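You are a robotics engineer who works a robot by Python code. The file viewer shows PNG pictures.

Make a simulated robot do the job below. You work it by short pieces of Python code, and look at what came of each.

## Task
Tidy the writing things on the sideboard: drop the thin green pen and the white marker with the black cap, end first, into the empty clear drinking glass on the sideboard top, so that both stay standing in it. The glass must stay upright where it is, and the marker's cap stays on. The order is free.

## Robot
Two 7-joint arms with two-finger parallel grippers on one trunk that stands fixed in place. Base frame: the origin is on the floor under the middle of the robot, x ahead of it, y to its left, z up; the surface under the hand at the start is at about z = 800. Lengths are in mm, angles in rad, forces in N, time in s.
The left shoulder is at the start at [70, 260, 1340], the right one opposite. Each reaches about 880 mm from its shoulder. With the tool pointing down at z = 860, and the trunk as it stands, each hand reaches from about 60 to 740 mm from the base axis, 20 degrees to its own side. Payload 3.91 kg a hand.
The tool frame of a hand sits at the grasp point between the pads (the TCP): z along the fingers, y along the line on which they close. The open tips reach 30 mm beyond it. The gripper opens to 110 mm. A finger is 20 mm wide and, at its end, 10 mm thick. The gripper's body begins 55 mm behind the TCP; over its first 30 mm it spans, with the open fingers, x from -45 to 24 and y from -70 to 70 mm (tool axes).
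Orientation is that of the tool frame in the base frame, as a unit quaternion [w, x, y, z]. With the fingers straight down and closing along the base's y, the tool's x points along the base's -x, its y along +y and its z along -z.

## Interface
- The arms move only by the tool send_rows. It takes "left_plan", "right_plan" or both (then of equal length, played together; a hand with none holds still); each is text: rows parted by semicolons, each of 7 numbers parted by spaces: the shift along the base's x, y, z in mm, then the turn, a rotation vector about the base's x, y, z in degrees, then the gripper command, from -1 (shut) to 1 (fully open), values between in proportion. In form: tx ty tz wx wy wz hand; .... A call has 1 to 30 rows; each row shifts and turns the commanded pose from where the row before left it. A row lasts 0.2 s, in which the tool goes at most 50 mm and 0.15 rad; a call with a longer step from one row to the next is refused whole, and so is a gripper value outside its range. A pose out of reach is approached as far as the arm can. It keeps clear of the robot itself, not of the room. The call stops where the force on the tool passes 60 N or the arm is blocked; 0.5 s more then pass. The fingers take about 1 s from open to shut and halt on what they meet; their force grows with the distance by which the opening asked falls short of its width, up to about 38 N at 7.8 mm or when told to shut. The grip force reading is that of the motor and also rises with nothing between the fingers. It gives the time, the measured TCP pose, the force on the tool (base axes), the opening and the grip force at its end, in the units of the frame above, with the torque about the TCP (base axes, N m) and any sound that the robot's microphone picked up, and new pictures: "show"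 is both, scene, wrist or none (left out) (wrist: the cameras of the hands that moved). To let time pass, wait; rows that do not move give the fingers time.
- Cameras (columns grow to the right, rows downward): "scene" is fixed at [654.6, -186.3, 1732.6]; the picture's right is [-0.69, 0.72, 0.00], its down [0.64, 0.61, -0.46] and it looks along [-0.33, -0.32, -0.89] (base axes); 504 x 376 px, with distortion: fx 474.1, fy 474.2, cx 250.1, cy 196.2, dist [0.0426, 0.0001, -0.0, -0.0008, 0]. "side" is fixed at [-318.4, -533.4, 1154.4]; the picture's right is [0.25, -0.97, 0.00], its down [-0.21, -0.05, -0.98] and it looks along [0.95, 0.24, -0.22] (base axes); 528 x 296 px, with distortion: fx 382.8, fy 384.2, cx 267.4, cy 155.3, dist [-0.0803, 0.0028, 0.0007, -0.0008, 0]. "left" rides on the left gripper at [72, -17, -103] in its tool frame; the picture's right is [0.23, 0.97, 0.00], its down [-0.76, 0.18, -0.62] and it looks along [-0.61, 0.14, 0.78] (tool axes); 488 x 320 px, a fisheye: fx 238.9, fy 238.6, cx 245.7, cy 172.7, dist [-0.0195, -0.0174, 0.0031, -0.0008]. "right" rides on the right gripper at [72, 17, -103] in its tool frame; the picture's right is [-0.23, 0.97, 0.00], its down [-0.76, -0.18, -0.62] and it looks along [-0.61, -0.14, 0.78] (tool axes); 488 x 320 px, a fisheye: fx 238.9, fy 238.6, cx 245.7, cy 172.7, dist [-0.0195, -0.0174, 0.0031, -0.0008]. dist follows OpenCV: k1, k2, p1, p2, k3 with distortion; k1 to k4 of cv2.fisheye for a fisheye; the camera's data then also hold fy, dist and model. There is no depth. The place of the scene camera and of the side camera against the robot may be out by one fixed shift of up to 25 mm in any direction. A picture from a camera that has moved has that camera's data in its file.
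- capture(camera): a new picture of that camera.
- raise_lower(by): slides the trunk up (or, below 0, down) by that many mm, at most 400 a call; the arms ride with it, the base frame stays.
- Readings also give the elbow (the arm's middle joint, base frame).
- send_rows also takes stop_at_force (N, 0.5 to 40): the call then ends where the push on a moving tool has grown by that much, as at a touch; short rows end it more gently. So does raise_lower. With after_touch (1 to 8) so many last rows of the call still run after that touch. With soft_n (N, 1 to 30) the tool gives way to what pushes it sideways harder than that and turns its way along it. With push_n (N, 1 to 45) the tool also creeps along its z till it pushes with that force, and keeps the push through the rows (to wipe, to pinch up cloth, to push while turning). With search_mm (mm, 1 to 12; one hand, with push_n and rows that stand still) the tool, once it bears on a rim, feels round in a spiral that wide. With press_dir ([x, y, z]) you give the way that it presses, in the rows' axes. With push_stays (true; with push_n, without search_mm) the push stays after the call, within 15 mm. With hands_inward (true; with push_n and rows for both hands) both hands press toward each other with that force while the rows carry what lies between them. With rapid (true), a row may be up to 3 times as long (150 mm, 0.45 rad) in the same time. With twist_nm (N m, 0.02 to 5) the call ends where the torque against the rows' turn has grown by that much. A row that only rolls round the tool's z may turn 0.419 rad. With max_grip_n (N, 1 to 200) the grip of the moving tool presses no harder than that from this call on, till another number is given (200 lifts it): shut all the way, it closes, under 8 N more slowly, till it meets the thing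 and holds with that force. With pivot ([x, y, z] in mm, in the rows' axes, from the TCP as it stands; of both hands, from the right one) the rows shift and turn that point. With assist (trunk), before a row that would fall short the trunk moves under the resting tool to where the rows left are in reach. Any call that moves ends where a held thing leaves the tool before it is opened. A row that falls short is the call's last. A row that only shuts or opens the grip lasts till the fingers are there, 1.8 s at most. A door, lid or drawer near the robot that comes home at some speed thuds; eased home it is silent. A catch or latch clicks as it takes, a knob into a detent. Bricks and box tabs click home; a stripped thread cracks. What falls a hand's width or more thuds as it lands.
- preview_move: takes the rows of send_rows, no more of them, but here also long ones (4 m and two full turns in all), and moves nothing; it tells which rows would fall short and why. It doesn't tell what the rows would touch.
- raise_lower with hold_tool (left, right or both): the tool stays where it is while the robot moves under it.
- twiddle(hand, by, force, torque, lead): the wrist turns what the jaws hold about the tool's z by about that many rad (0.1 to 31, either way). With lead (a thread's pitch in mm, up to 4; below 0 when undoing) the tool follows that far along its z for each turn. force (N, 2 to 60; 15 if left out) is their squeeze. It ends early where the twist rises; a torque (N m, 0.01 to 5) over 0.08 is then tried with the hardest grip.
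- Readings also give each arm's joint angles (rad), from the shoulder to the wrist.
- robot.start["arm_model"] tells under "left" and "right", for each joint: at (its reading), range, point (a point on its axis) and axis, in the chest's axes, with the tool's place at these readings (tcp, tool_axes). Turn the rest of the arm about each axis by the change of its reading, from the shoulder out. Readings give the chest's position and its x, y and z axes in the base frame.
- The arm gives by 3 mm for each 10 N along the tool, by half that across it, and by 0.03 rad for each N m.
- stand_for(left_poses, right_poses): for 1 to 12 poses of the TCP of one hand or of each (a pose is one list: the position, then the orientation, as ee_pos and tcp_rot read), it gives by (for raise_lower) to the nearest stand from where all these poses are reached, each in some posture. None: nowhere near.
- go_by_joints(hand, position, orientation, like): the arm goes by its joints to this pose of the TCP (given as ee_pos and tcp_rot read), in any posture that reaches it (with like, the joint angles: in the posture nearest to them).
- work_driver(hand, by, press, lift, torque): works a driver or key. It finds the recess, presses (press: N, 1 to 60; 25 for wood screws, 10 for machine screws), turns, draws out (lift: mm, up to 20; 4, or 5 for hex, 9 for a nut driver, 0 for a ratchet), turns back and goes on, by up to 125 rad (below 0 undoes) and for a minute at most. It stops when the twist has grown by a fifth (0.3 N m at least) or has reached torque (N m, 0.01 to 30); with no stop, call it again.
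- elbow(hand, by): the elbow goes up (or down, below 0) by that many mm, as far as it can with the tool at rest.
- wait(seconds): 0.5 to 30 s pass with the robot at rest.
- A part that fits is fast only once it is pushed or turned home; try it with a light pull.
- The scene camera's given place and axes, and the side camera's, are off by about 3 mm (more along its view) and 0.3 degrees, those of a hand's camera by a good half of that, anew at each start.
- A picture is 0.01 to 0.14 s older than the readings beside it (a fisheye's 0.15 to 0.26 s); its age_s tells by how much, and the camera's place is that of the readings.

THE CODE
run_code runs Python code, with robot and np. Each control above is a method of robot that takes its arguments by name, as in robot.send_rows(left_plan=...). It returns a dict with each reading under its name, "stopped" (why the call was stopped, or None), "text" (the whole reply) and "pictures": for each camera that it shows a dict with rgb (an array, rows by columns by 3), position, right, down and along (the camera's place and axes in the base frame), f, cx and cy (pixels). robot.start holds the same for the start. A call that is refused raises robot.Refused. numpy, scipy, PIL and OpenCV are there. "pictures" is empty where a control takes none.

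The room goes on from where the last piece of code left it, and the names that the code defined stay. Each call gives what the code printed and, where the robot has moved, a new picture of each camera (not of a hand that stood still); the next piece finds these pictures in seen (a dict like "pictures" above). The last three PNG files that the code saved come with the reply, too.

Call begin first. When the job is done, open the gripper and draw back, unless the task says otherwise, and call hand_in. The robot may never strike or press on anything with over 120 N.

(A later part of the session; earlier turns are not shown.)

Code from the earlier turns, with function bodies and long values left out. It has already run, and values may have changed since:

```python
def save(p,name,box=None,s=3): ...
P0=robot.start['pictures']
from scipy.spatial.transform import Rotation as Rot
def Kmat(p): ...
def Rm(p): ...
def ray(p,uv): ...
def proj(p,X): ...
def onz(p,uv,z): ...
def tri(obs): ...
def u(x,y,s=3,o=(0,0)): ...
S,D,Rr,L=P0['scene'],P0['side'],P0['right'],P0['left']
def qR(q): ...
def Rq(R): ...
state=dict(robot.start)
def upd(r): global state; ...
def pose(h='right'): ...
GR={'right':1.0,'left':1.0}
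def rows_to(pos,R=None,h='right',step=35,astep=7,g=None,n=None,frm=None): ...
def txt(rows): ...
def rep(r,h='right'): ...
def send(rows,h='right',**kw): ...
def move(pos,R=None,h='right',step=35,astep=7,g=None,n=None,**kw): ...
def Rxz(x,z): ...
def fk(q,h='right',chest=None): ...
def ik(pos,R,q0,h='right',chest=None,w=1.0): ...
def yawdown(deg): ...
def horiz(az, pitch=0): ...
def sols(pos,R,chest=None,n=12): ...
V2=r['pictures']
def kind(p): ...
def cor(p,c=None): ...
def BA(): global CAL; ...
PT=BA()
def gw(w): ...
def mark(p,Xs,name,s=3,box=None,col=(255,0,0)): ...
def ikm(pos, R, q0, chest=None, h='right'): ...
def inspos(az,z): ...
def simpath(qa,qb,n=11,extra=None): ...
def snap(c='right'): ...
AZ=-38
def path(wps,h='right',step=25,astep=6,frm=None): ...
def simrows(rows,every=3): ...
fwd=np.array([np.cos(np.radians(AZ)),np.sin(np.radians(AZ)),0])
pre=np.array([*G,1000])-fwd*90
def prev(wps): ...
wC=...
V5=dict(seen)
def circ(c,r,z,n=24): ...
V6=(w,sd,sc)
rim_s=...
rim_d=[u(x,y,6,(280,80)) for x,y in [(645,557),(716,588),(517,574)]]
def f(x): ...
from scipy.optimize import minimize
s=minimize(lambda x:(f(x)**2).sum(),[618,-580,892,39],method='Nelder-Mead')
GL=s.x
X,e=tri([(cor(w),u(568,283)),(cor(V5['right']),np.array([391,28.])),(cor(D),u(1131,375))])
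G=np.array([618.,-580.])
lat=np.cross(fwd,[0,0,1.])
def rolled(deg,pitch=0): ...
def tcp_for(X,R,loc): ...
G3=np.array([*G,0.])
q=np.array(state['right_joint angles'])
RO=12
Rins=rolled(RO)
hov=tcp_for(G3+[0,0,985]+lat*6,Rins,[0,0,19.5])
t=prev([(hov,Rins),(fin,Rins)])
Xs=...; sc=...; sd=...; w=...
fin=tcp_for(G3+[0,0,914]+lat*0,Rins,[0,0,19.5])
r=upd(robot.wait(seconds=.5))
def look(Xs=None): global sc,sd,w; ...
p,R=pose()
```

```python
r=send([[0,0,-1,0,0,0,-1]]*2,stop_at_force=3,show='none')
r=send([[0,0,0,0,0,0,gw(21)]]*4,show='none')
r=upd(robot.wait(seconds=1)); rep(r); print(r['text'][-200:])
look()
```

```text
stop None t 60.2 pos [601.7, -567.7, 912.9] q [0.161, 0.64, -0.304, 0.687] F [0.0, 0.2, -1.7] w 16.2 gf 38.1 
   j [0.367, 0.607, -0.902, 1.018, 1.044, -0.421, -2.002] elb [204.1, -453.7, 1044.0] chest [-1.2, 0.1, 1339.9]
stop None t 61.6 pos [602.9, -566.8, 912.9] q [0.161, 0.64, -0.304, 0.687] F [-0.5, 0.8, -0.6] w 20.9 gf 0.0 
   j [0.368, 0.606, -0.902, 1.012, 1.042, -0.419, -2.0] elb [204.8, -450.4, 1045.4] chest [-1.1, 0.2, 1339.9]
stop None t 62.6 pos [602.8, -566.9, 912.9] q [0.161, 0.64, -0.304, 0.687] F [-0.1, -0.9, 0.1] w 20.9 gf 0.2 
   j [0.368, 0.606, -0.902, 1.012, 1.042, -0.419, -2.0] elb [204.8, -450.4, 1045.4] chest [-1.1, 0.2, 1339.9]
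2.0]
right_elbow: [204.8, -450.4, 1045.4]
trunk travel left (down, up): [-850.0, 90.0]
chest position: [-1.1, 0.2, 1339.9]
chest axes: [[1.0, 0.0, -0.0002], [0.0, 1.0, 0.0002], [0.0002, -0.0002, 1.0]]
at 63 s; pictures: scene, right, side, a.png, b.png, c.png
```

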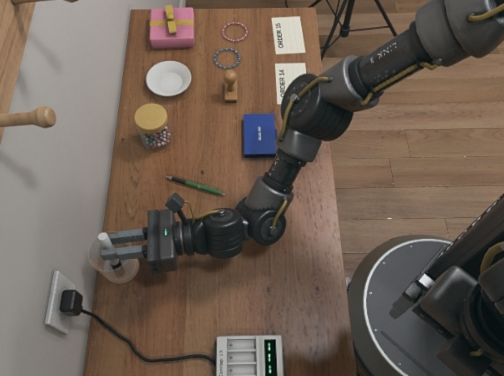

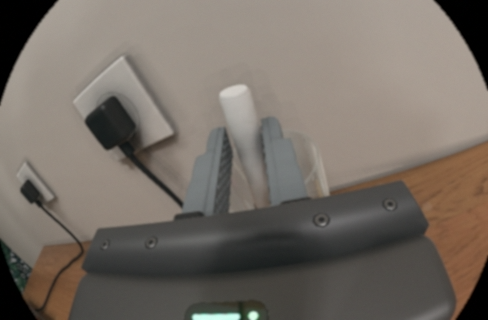

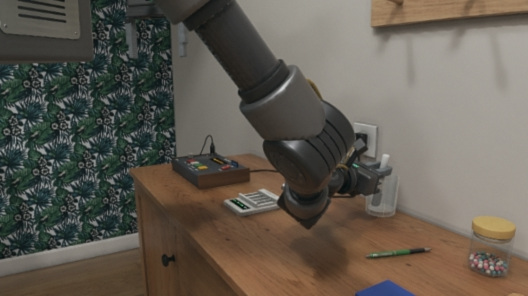

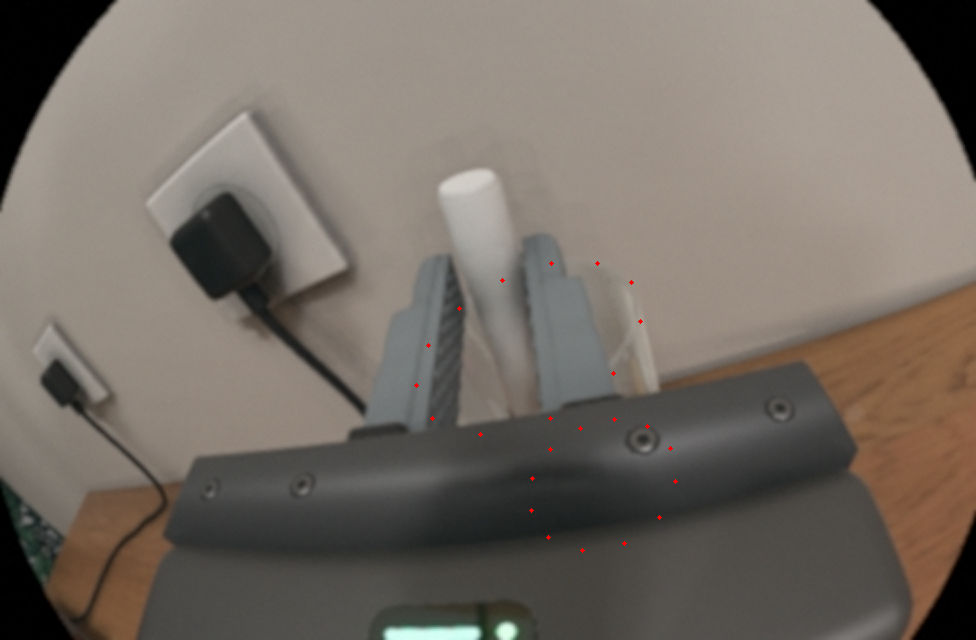

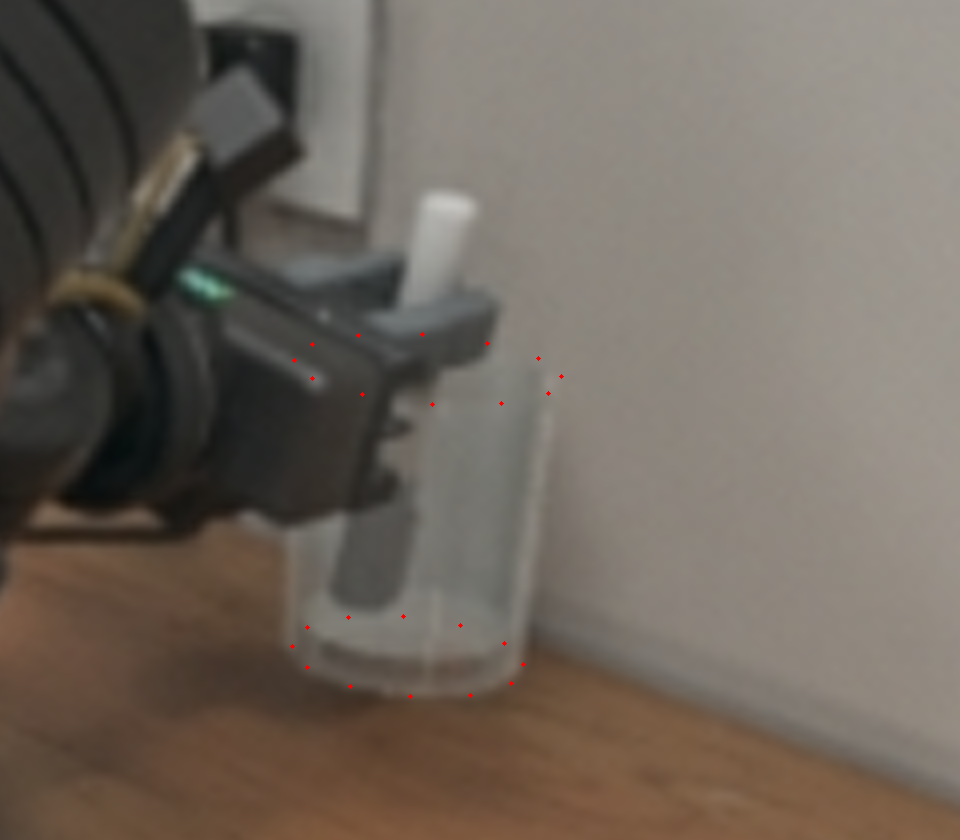

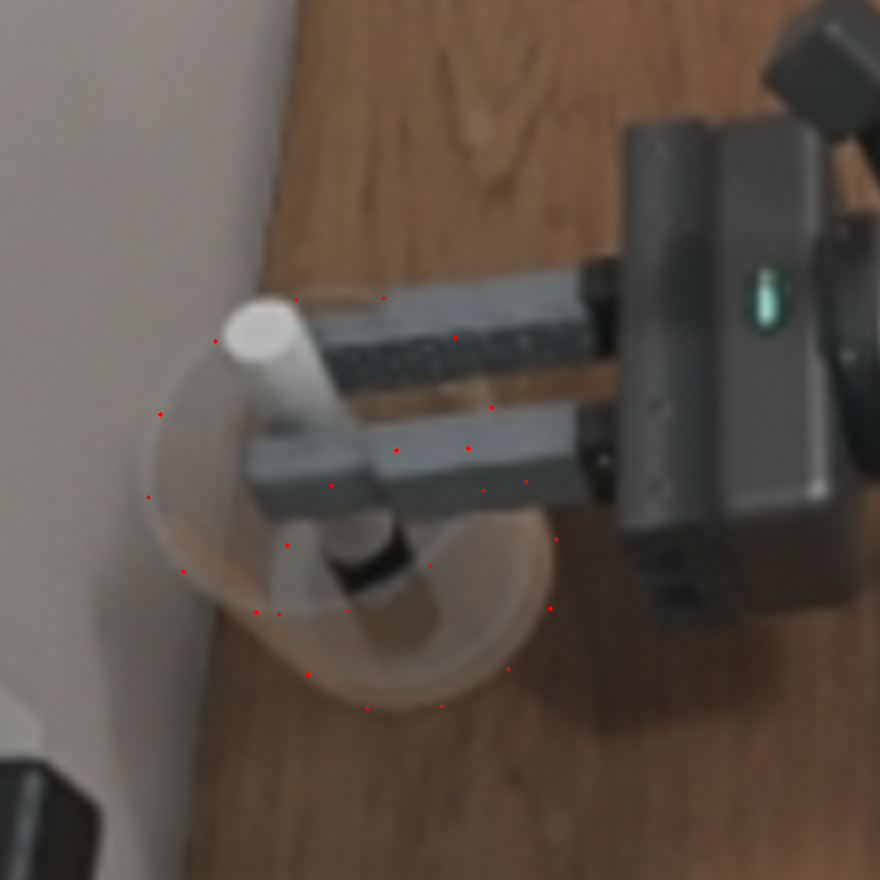

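```python
p,R=pose()
rows=rows_to(p+[0,0,1]+lat*3,rolled(0),n=6)
rows=[r_[:6]+[gw(25+4*i)] for i,r_ in enumerate(rows)]+[[0,0,0,0,0,0,gw(x)] for x in np.linspace(51,108,12)]
r=send(rows,show='none')
r=upd(robot.wait(seconds=1)); rep(r)
look()
```

```text
stop None t 66.4 pos [599.8, -569.5, 912.8] q [0.23, 0.67, -0.227, 0.669] F [-0.3, -0.2, -1.6] w 108.1 gf 0.0 
   j [0.38, 0.632, -0.963, 1.016, 1.054, -0.442, -2.173] elb [206.4, -463.3, 1051.2] chest [-1.1, 0.1, 1339.9]
stop None t 67.4 pos [599.7, -569.3, 912.8] q [0.23, 0.669, -0.229, 0.669] F [-0.1, 0.5, 0.2] w 108.1 gf 0.0 
   j [0.38, 0.632, -0.963, 1.016, 1.054, -0.442, -2.173] elb [206.4, -463.3, 1051.2] chest [-1.1, 0.2, 1339.9]
at 67 s; pictures: scene, right, side, a.png, b.png, c.png
```

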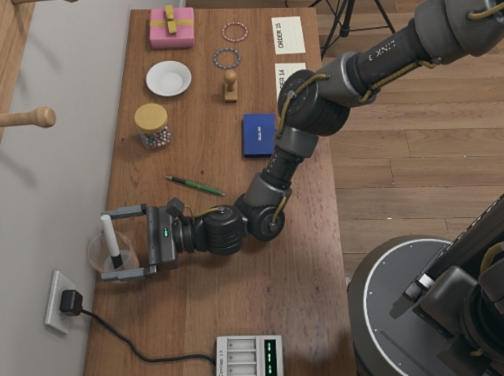

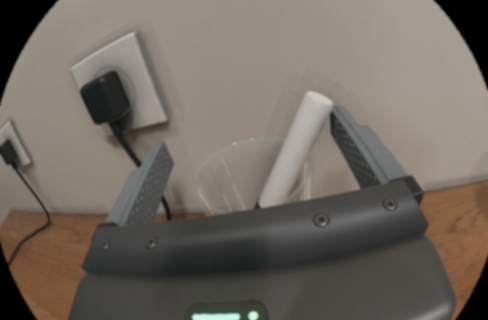

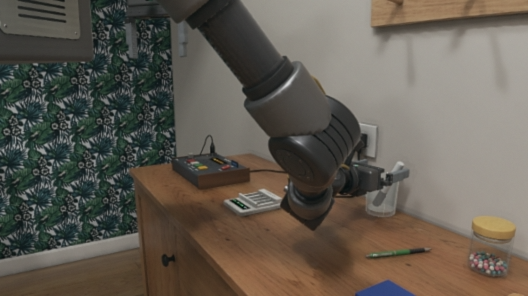

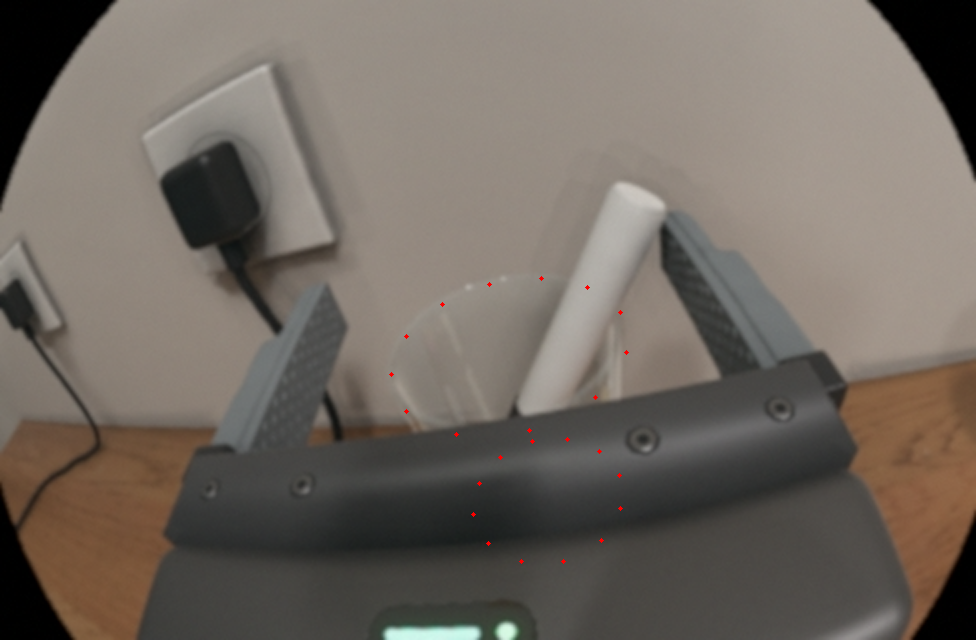

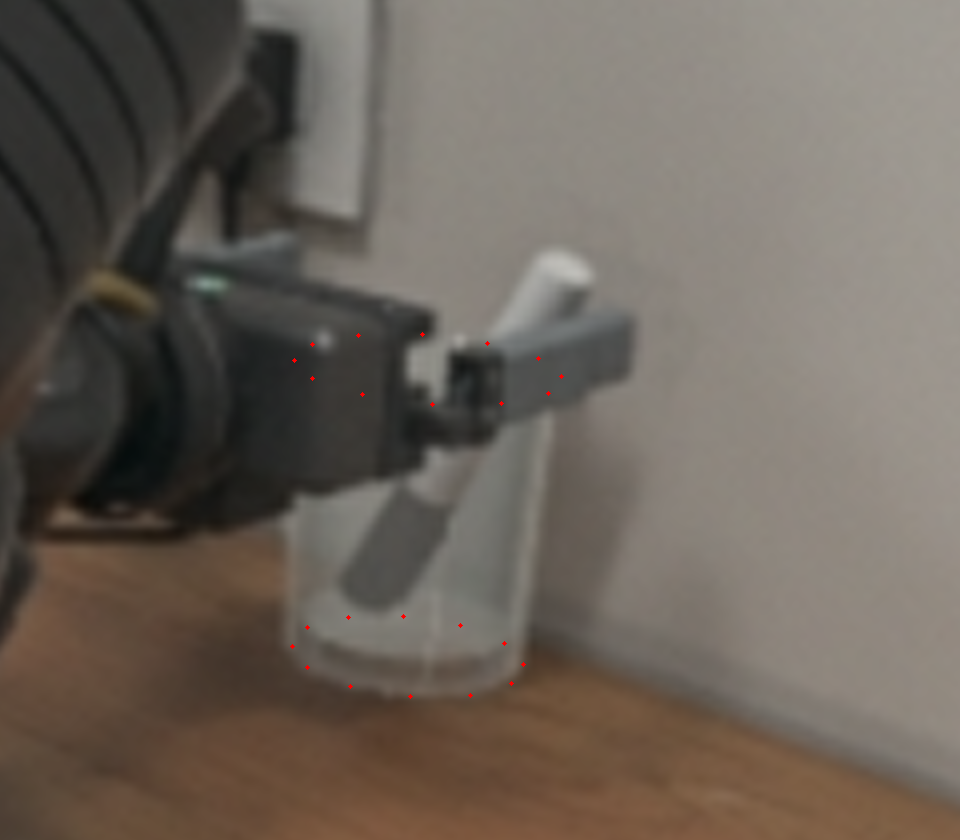

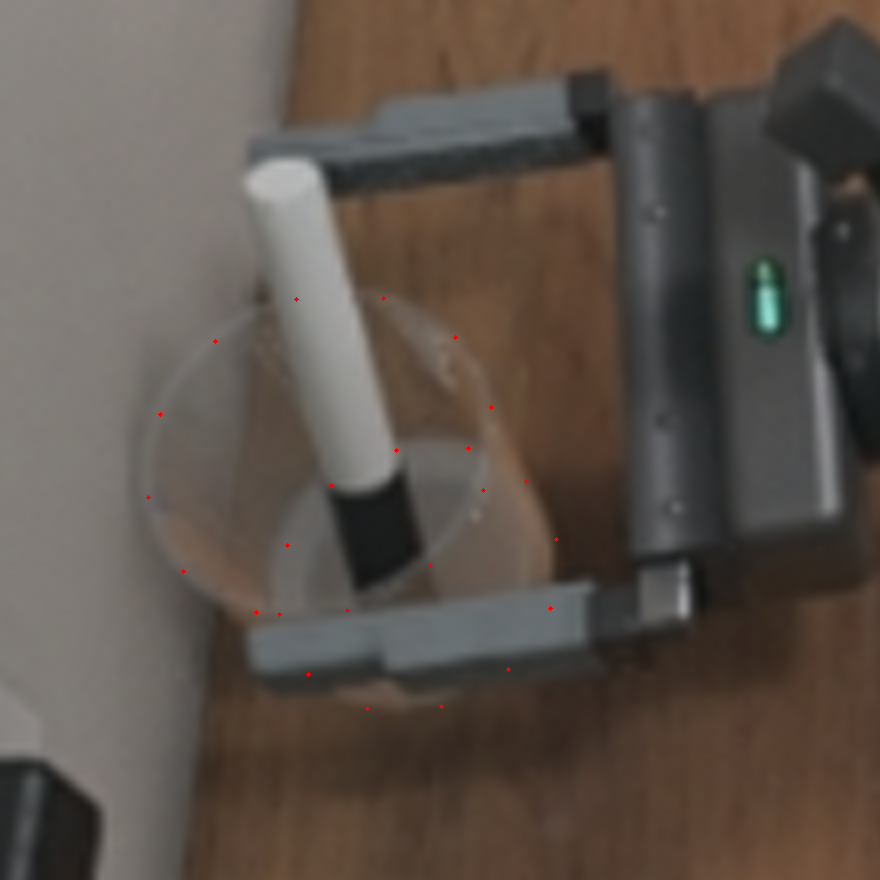

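```python
p,R=pose()
wps=[(p+lat*7+[0,0,1],rolled(0)),(p+lat*7-fwd*45+[0,0,6],rolled(0)),(pre,horiz(AZ))]
t=prev(wps)
r=send(path(wps[:1],step=3)+path(wps[1:2],step=8,frm=wps[0])+path(wps[2:],step=16,frm=wps[1]),show='none')
r=upd(robot.wait(seconds=.5)); look()
```

```text
every row is in reach
stop None t 70.8 pos [549.7, -522.4, 1002.4] q [0.23, 0.67, -0.229, 0.668] F [0.2, 0.8, 0.2] w 108.1 gf 0.1 
   j [0.23, 0.745, -0.857, 1.627, 1.295, -0.599, -2.663] elb [159.5, -501.7, 1058.8] chest [0.7, -0.6, 1339.6]
at 71 s; pictures: scene, right, side, a.png, b.png, c.png
```

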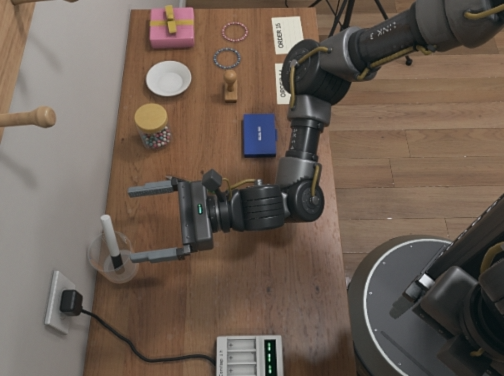

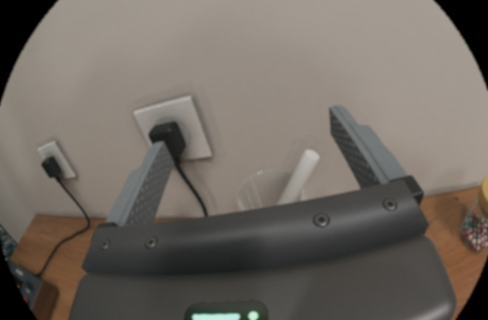

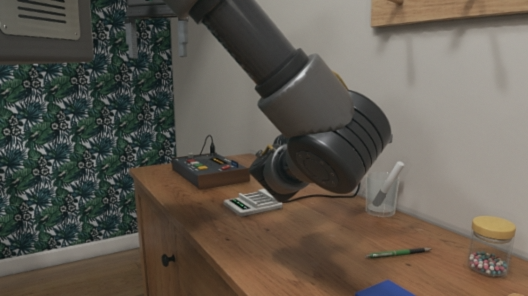

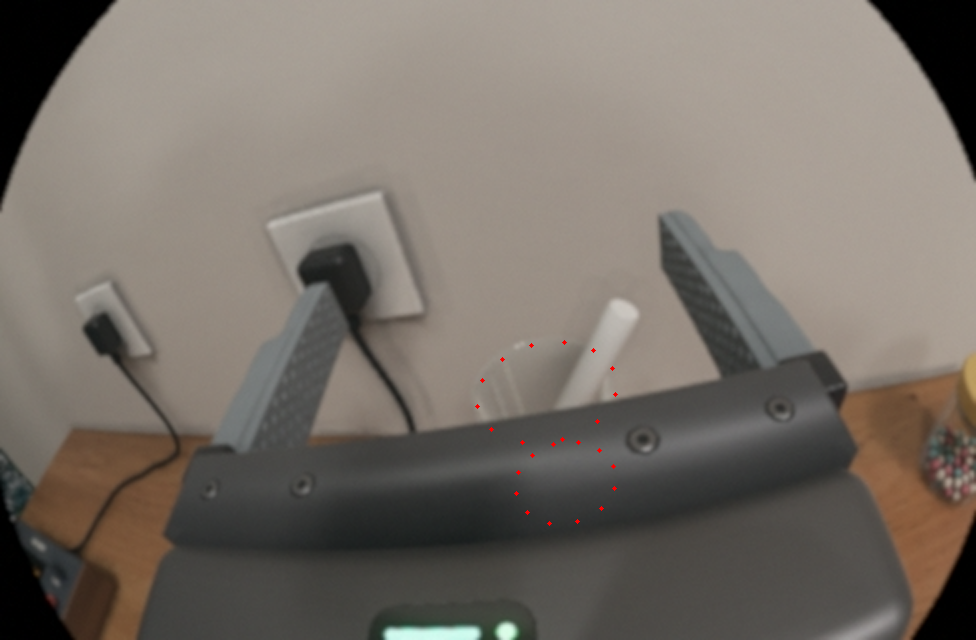

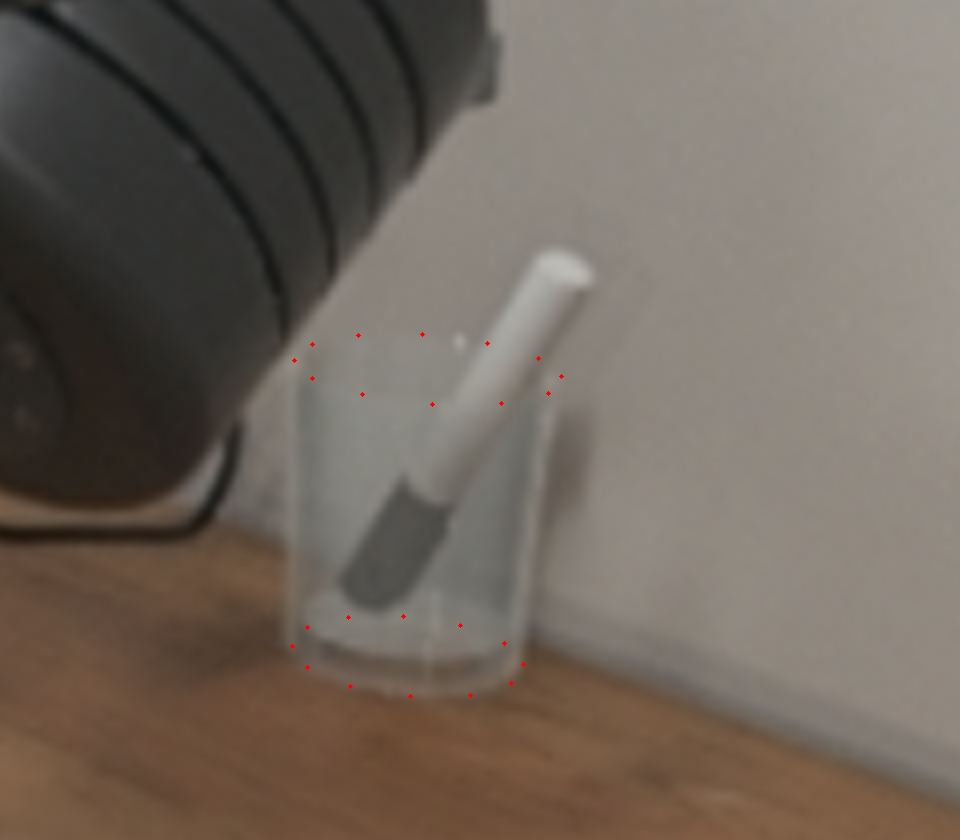

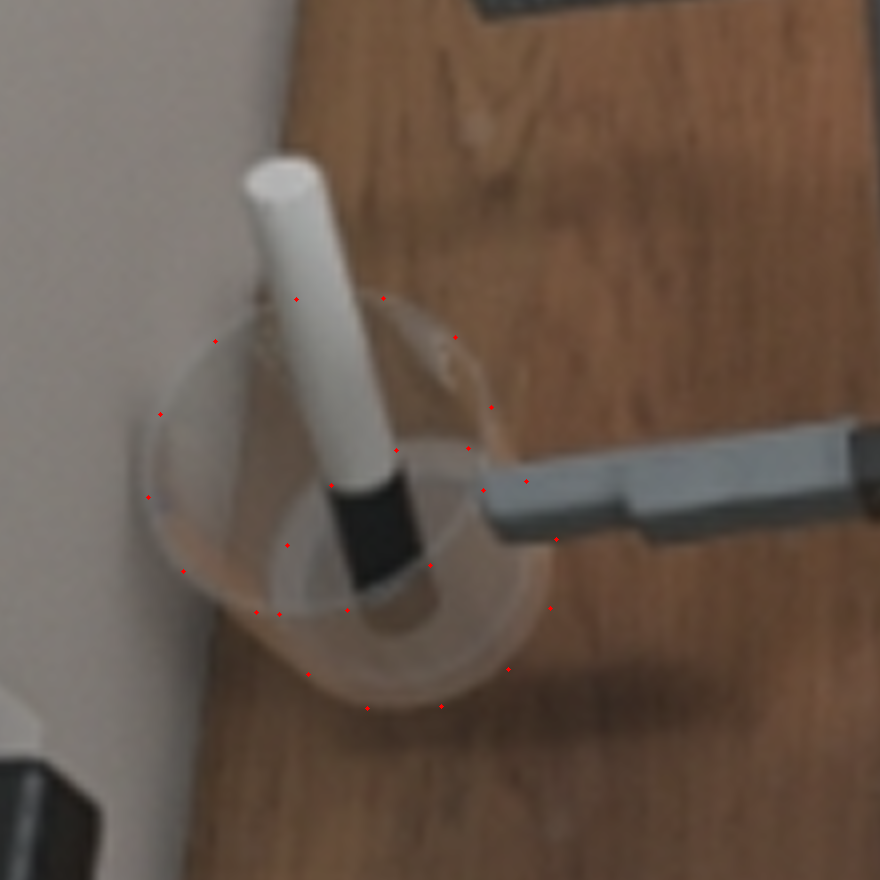

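```python
pd_=(PT['pentip']-PT['penend']); PL=np.linalg.norm(pd_); pd_/=PL; PY=np.degrees(np.arctan2(pd_[1],pd_[0])); print(PL,PY)
pm=PT['penend']+pd_*68; print(pm)
back=[wC[3],wC[2],wC[1],([400,-450,950],yawdown(100)),([390,-520,950],yawdown(20)),([pm[0],pm[1],930],yawdown(PY))]
t=prev(back+[([pm[0],pm[1],829],yawdown(PY))])
simrows(path(back+[([pm[0],pm[1],829],yawdown(PY))]),6)
```

```text
139.50074315812736 -65.22208713457209
[ 390.19 -605.89  805.26]
every row is in reach
0 [ 553. -502. 1001.] [ 0.22  0.78 -0.89  1.67  1.23 -0.56 -2.61] 0.0 [ 152. -508. 1064.]
6 [ 552. -404. 1000.] [ 0.25  1.   -1.01  1.93  0.76 -0.58 -2.35] 0.0 [ 144. -564. 1124.]
12 [ 508. -390.  985.] [ 0.57  1.19 -1.01  2.11 -0.44 -0.87 -1.43] 0.0 [ 172. -602. 1210.]
18 [ 457. -390.  966.] [ 1.    1.04 -1.18  1.98 -1.44 -0.45 -0.74] 0.0 [ 258. -573. 1233.]
24 [ 429. -407.  957.] [ 1.19  1.05 -1.46  1.91 -1.42 -0.25 -0.35] 0.0 [ 271. -574. 1263.]
30 [ 411. -433.  953.] [ 1.14  1.13 -1.43  1.92 -1.4  -0.25  0.18] 0.0 [ 245. -589. 1265.]
36 [ 399. -460.  950.] [ 1.1   1.2  -1.4   1.91 -1.36 -0.25  0.7 ] 0.0 [ 221. -602. 1269.]
42 [ 394. -490.  950.] [ 1.07  1.25 -1.38  1.86 -1.34 -0.22  1.19] 0.0 [ 203. -610. 1274.]
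48 [ 390. -520.  950.] [ 1.04  1.3  -1.35  1.8  -1.32 -0.2   1.68] 0.0 [ 187. -617. 1280.]
54 [ 390. -554.  942.] [ 1.    1.32 -1.33  1.69 -1.28 -0.17  2.14] 0.0 [ 178. -620. 1280.]
60 [ 390. -589.  934.] [ 0.96  1.33 -1.3   1.57 -1.24 -0.13  2.61] 0.0 [ 173. -621. 1279.]
66 [ 390. -606.  869.] [ 0.85  1.25 -1.34  1.38 -1.08 -0.12  2.78] 0.0 [ 185. -611. 1248.]
68 [ 390. -606.  829.] [ 0.79  1.19 -1.36  1.27 -0.99 -0.11  2.73] 0.0 [ 196. -600. 1226.]
at 71 s; pictures: scene, side
```

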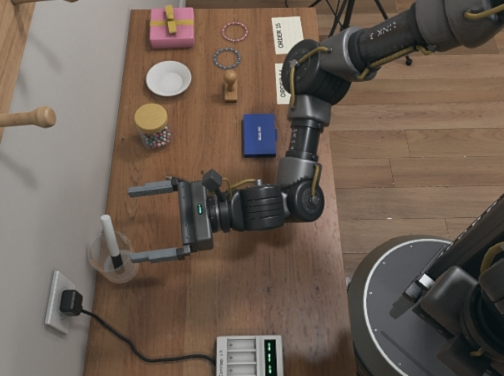

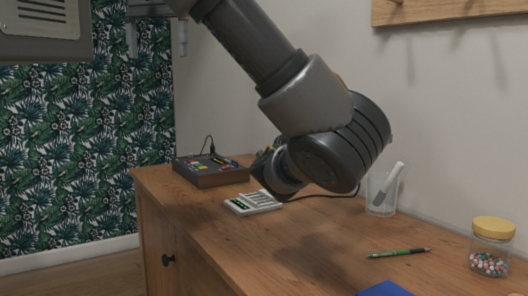

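```python
GR['right']=gw(36)
r=send(path(back[:3],astep=5.5),show='none')
if not r['stopped']: r=send(path(back[3:5],astep=7),show='none')
if not r['stopped']: r=send(path(back[5:],astep=7),show='none')
if not r['stopped']: r=move([pm[0],pm[1],865],yawdown(PY),step=15,show='none')
r=upd(robot.wait(seconds=.5)); rep(r)
w=snap(); sd=snap('side'); p,R=pose()
Xs=[PT['penend'],PT['pentip'],[p[0],p[1],805.5]]
mark(w,Xs,'a.png');mark(sd,Xs,'b.png',7,(330,170,500,296))
```

```text
stop None t 76.4 pos [439.0, -391.0, 956.4] q [0.003, 1.0, 0.0, 0.0] F [0.6, 0.7, -0.3] w 36.4 gf 0.1 
   j [1.183, 1.0, -1.442, 1.881, -1.445, -0.258, -0.719] elb [281.6, -561.4, 1259.0] chest [-0.0, -0.2, 1341.9]
stop None t 81.7 pos [389.2, -520.1, 950.8] q [0.0, -0.173, 0.985, -0.001] F [-0.3, 0.3, 0.8] w 36.4 gf 0.0 
   j [1.204, 1.302, -1.567, 1.808, -1.251, -0.176, 1.7] elb [192.8, -616.6, 1294.7] chest [-0.1, -1.0, 1341.0]
stop None t 84.7 pos [391.1, -605.9, 931.6] q [-0.001, 0.539, 0.842, 0.001] F [-0.4, 0.5, -0.3] w 36.4 gf 0.1 
   j [1.138, 1.339, -1.538, 1.51, -1.178, -0.07, 2.862] elb [176.5, -620.2, 1290.2] chest [0.9, -1.4, 1338.4]
stop None t 86.2 pos [389.6, -606.4, 863.9] q [0.002, 0.536, 0.844, 0.0] F [0.7, -1.1, 0.1] w 36.4 gf 0.1 
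   j [1.016, 1.25, -1.604, 1.379, -0.988, -0.066, 2.819] elb [197.1, -608.4, 1260.1] chest [0.6, -0.5, 1340.5]
stop None t 86.7 pos [390.9, -606.9, 864.5] q [0.002, 0.536, 0.844, 0.0] F [-0.2, -0.1, 0.5] w 36.4 gf 0.1 
   j [1.018, 1.25, -1.602, 1.377, -0.988, -0.065, 2.817] elb [197.1, -608.4, 1260.1] chest [0.8, -0.6, 1340.5]
at 87 s; pictures: scene, right, side, a.png, b.png
```

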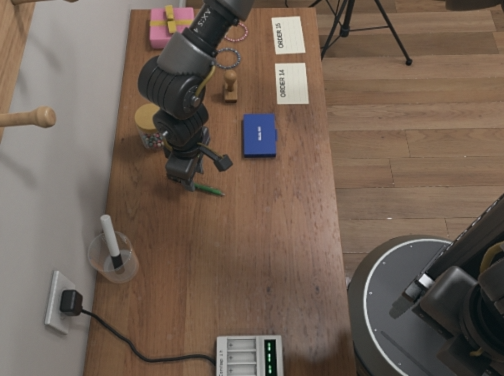

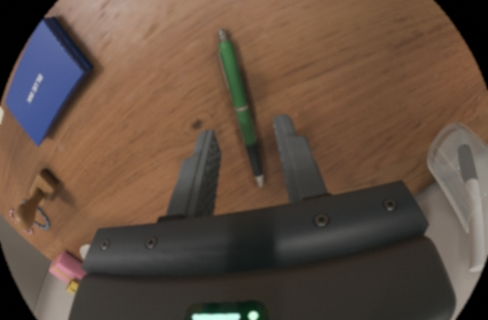

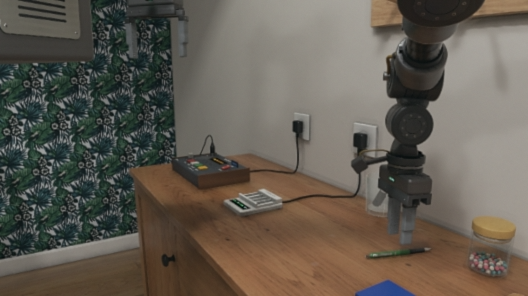

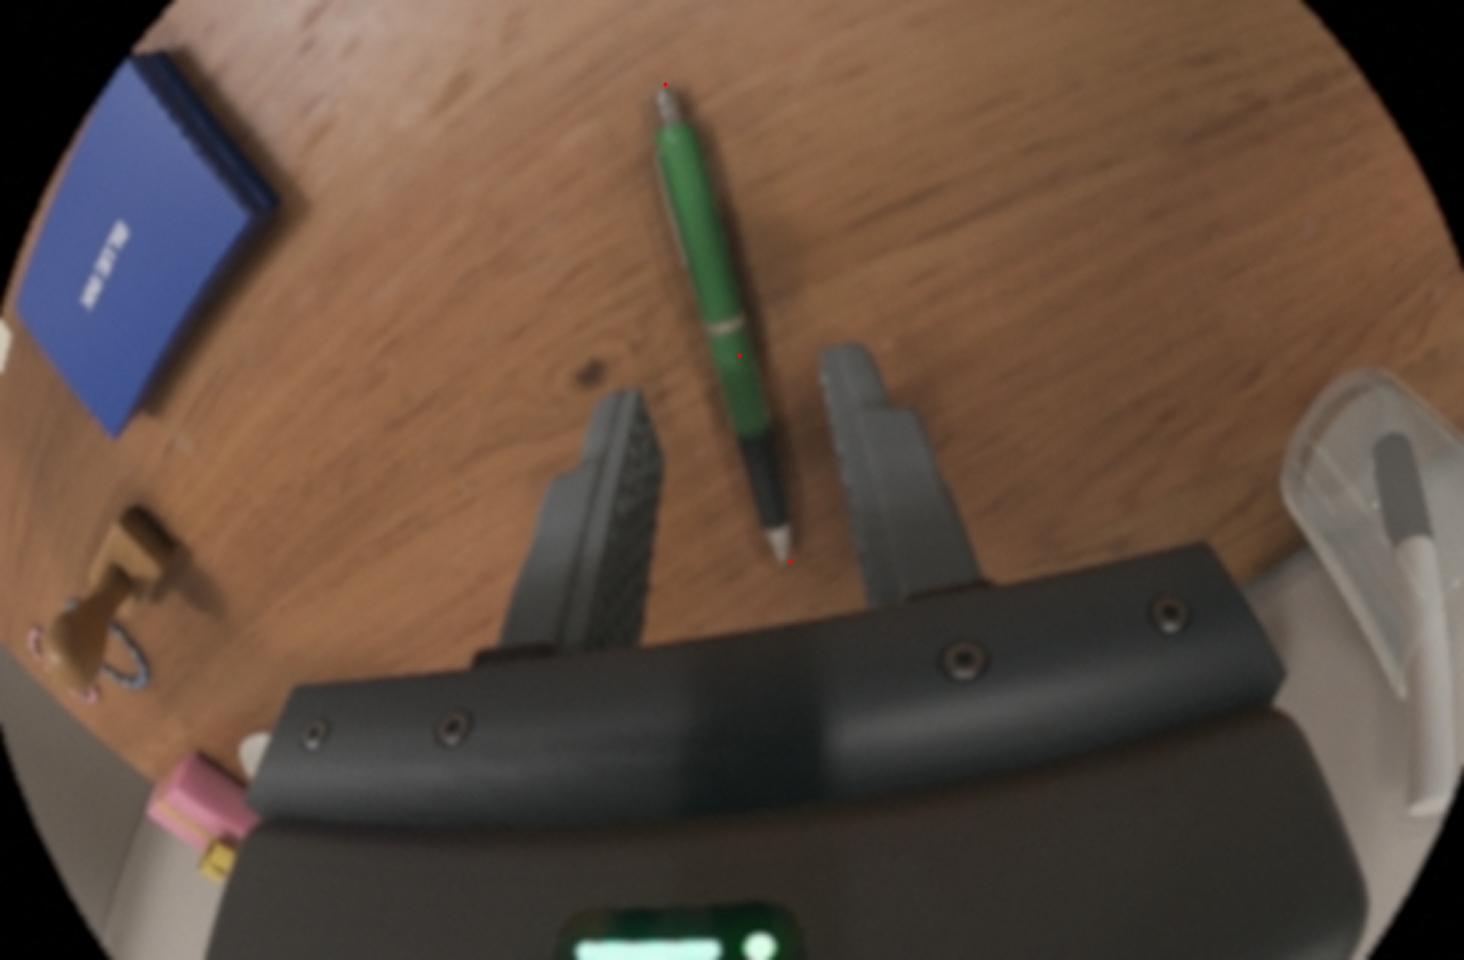

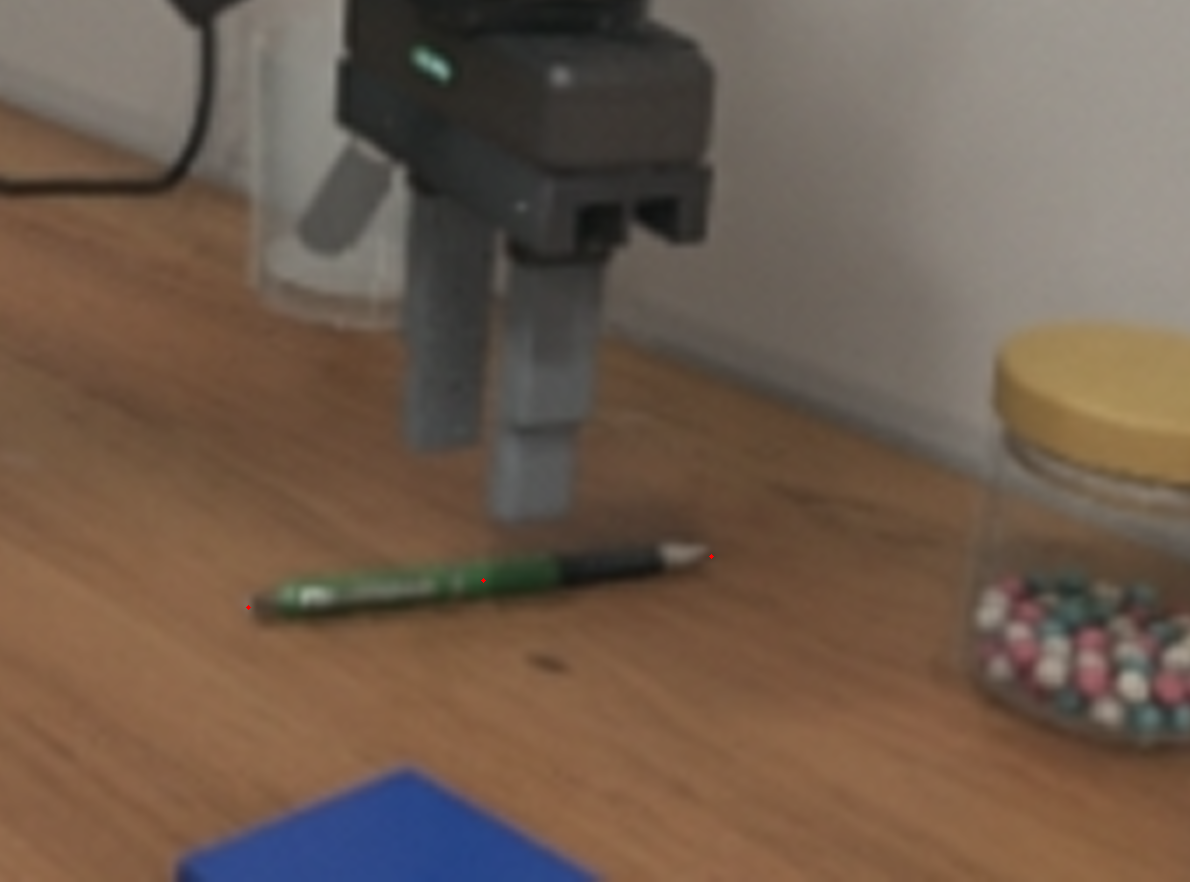

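```python
p,R=pose()
tg=np.array([p[0],p[1],838])+R.apply([1.5,-1.2,0])
r=move(tg,yawdown(PY+0.5),step=8,g=gw(26),show='none')
r=send([[0,0,-1,0,0,0,gw(26)]]*13,stop_at_force=4,show='none')
r=upd(robot.wait(seconds=.5)); rep(r)
w=snap(); sd=snap('side'); p,R=pose()
Xs=[PT['penend'],PT['pentip'],[p[0],p[1],805.5]]
mark(w,Xs,'a.png');mark(sd,Xs,'b.png',7,(330,170,500,296))
```

```text
stop None t 87.9 pos [387.4, -605.8, 836.8] q [0.002, 0.537, 0.844, 0.0] F [0.3, 0.2, -0.1] w 25.6 gf 0.0 
   j [0.958, 1.213, -1.611, 1.325, -0.923, -0.059, 2.801] elb [200.8, -606.3, 1248.0] chest [0.8, -0.5, 1340.5]
stop stopped in row 10 (right hand): the force on the tool changed by as much as was asked; the commanded pose now lies on the row's line, as far along as the tool got t 90.4 pos [389.0, -606.2, 829.8] q [0.002, 0.536, 0.844, 0.0] F [0.3, 0.4, 0.1] w 25.7 gf 0.0 
   j [0.944, 1.197, -1.609, 1.295, -0.909, -0.051, 2.789] elb [203.9, -598.9, 1243.3] chest [0.6, -0.4, 1340.4]
stop None t 90.9 pos [389.0, -606.2, 829.8] q [0.002, 0.536, 0.844, 0.0] F [-0.1, 1.2, 1.0] w 25.7 gf 0.0 
   j [0.944, 1.197, -1.609, 1.295, -0.908, -0.051, 2.789] elb [203.9, -598.9, 1243.3] chest [0.6, -0.3, 1340.5]
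at 91 s; pictures: scene, right, side, a.png, b.png
```

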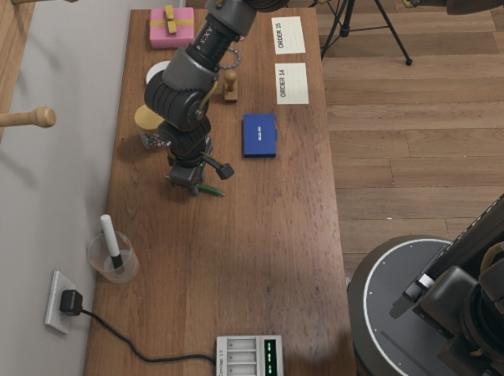

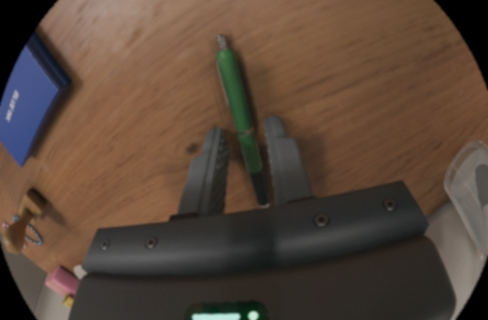

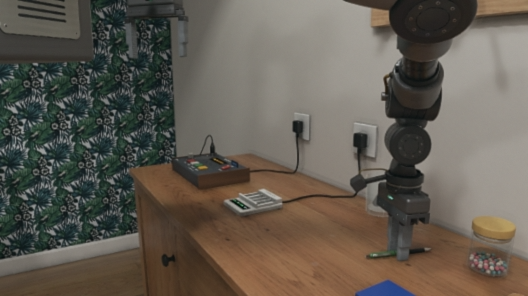

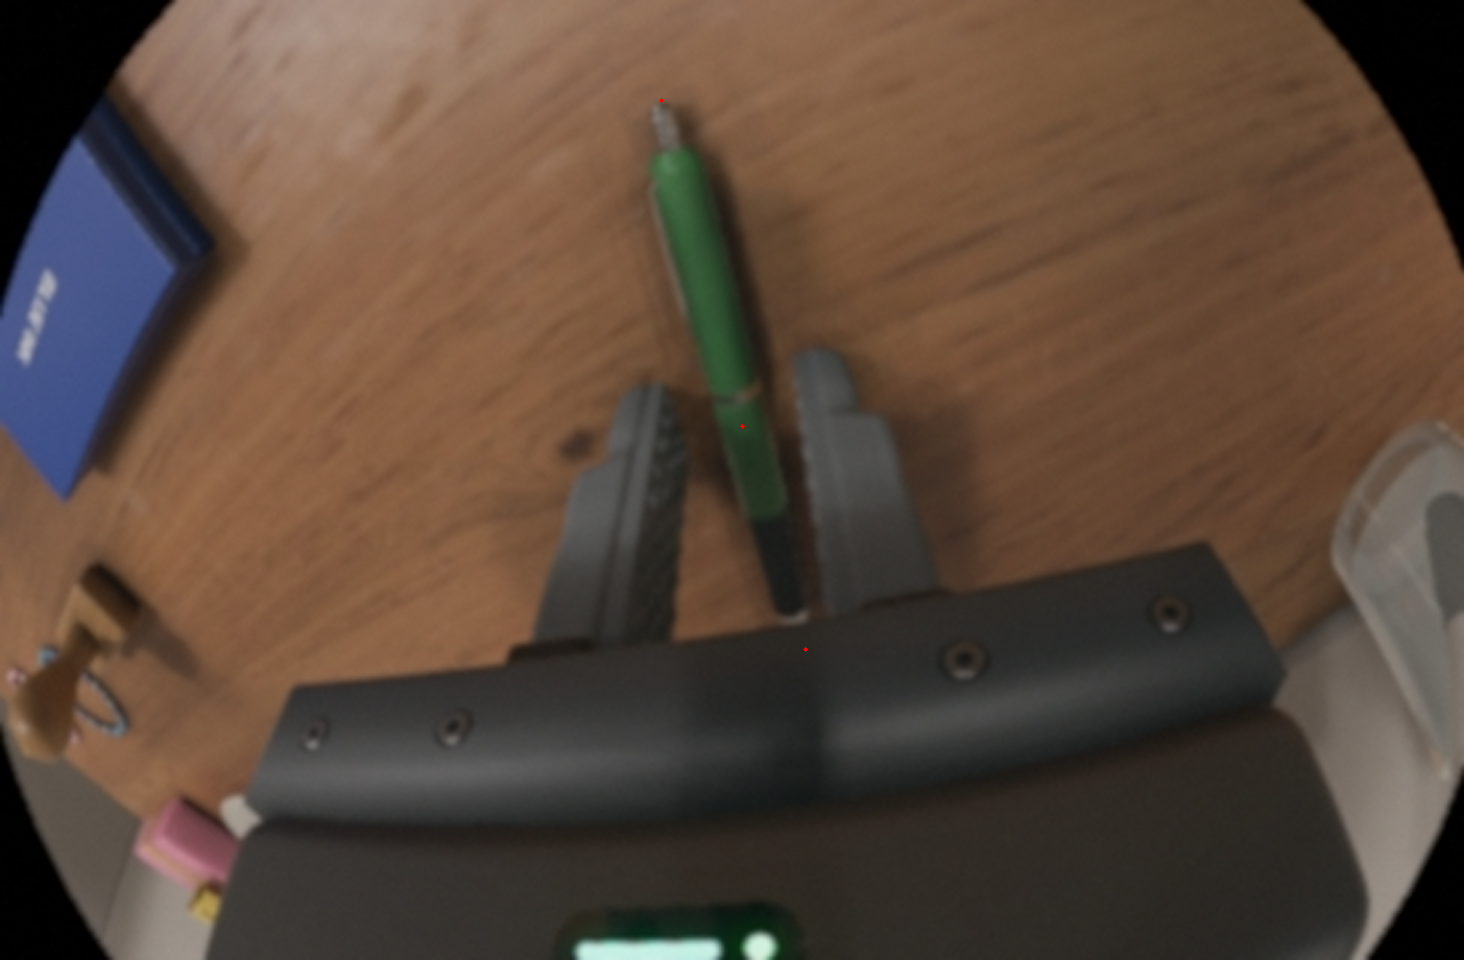

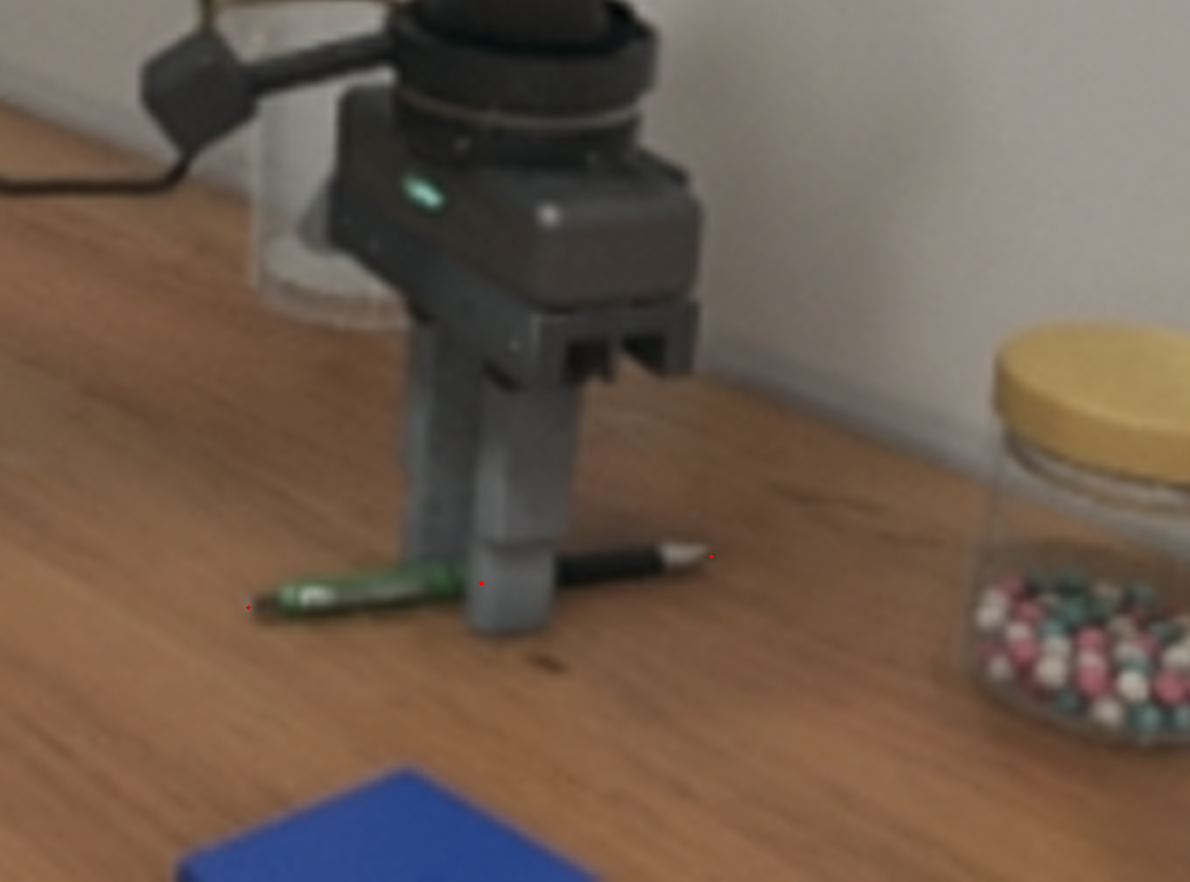

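```python
r=send([[0,0,0,0,0,0,gw(16)]]*3,show='none')
r=send([[0,0,0,0,0,0,-1]]*4,max_grip_n=200,show='none')
w0=snap()
r=send([[0,0,2,0,0,0,-1]]*2+[[0,0,5,0,0,0,-1]]*3+[[0,0,0,0,0,0,-1]],show='none')
w1=snap()
r=upd(robot.wait(seconds=3)); rep(r)
w=snap(); sd=snap('side')
save(np.concatenate([x['rgb'][20:240,170:320] for x in (w0,w1,w)],1),'a.png');save(sd,'b.png',(330,170,500,296),7)
```

```text
stop None t 91.9 pos [389.1, -606.5, 829.8] q [0.002, 0.536, 0.844, 0.0] F [0.1, -1.0, 1.3] w 16.3 gf 0.1 
   j [0.944, 1.197, -1.609, 1.293, -0.909, -0.051, 2.789] elb [203.9, -598.9, 1243.3] chest [0.6, -0.4, 1340.5]
stop None t 93.1 pos [389.2, -606.7, 829.9] q [0.002, 0.536, 0.844, 0.0] F [0.8, 0.9, 0.8] w 8.6 gf 38.1 
   j [0.944, 1.197, -1.609, 1.293, -0.909, -0.049, 2.787] elb [204.4, -599.3, 1240.5] chest [0.6, -0.3, 1340.5]
stop None t 94.5 pos [388.7, -604.0, 849.7] q [0.002, 0.537, 0.844, 0.0] F [0.5, -0.8, -1.0] w 8.6 gf 37.8 
   j [0.972, 1.232, -1.59, 1.354, -0.956, -0.068, 2.808] elb [199.2, -606.6, 1253.6] chest [0.7, -0.3, 1340.5]
stop None t 97.5 pos [388.5, -604.1, 849.4] q [0.002, 0.536, 0.844, 0.0] F [0.1, 0.6, 0.5] w 8.6 gf 38.4 
   j [0.972, 1.232, -1.59, 1.354, -0.956, -0.068, 2.808] elb [199.2, -606.6, 1253.6] chest [0.7, -0.5, 1340.5]
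at 98 s; pictures: scene, right, side, a.png, b.png
```

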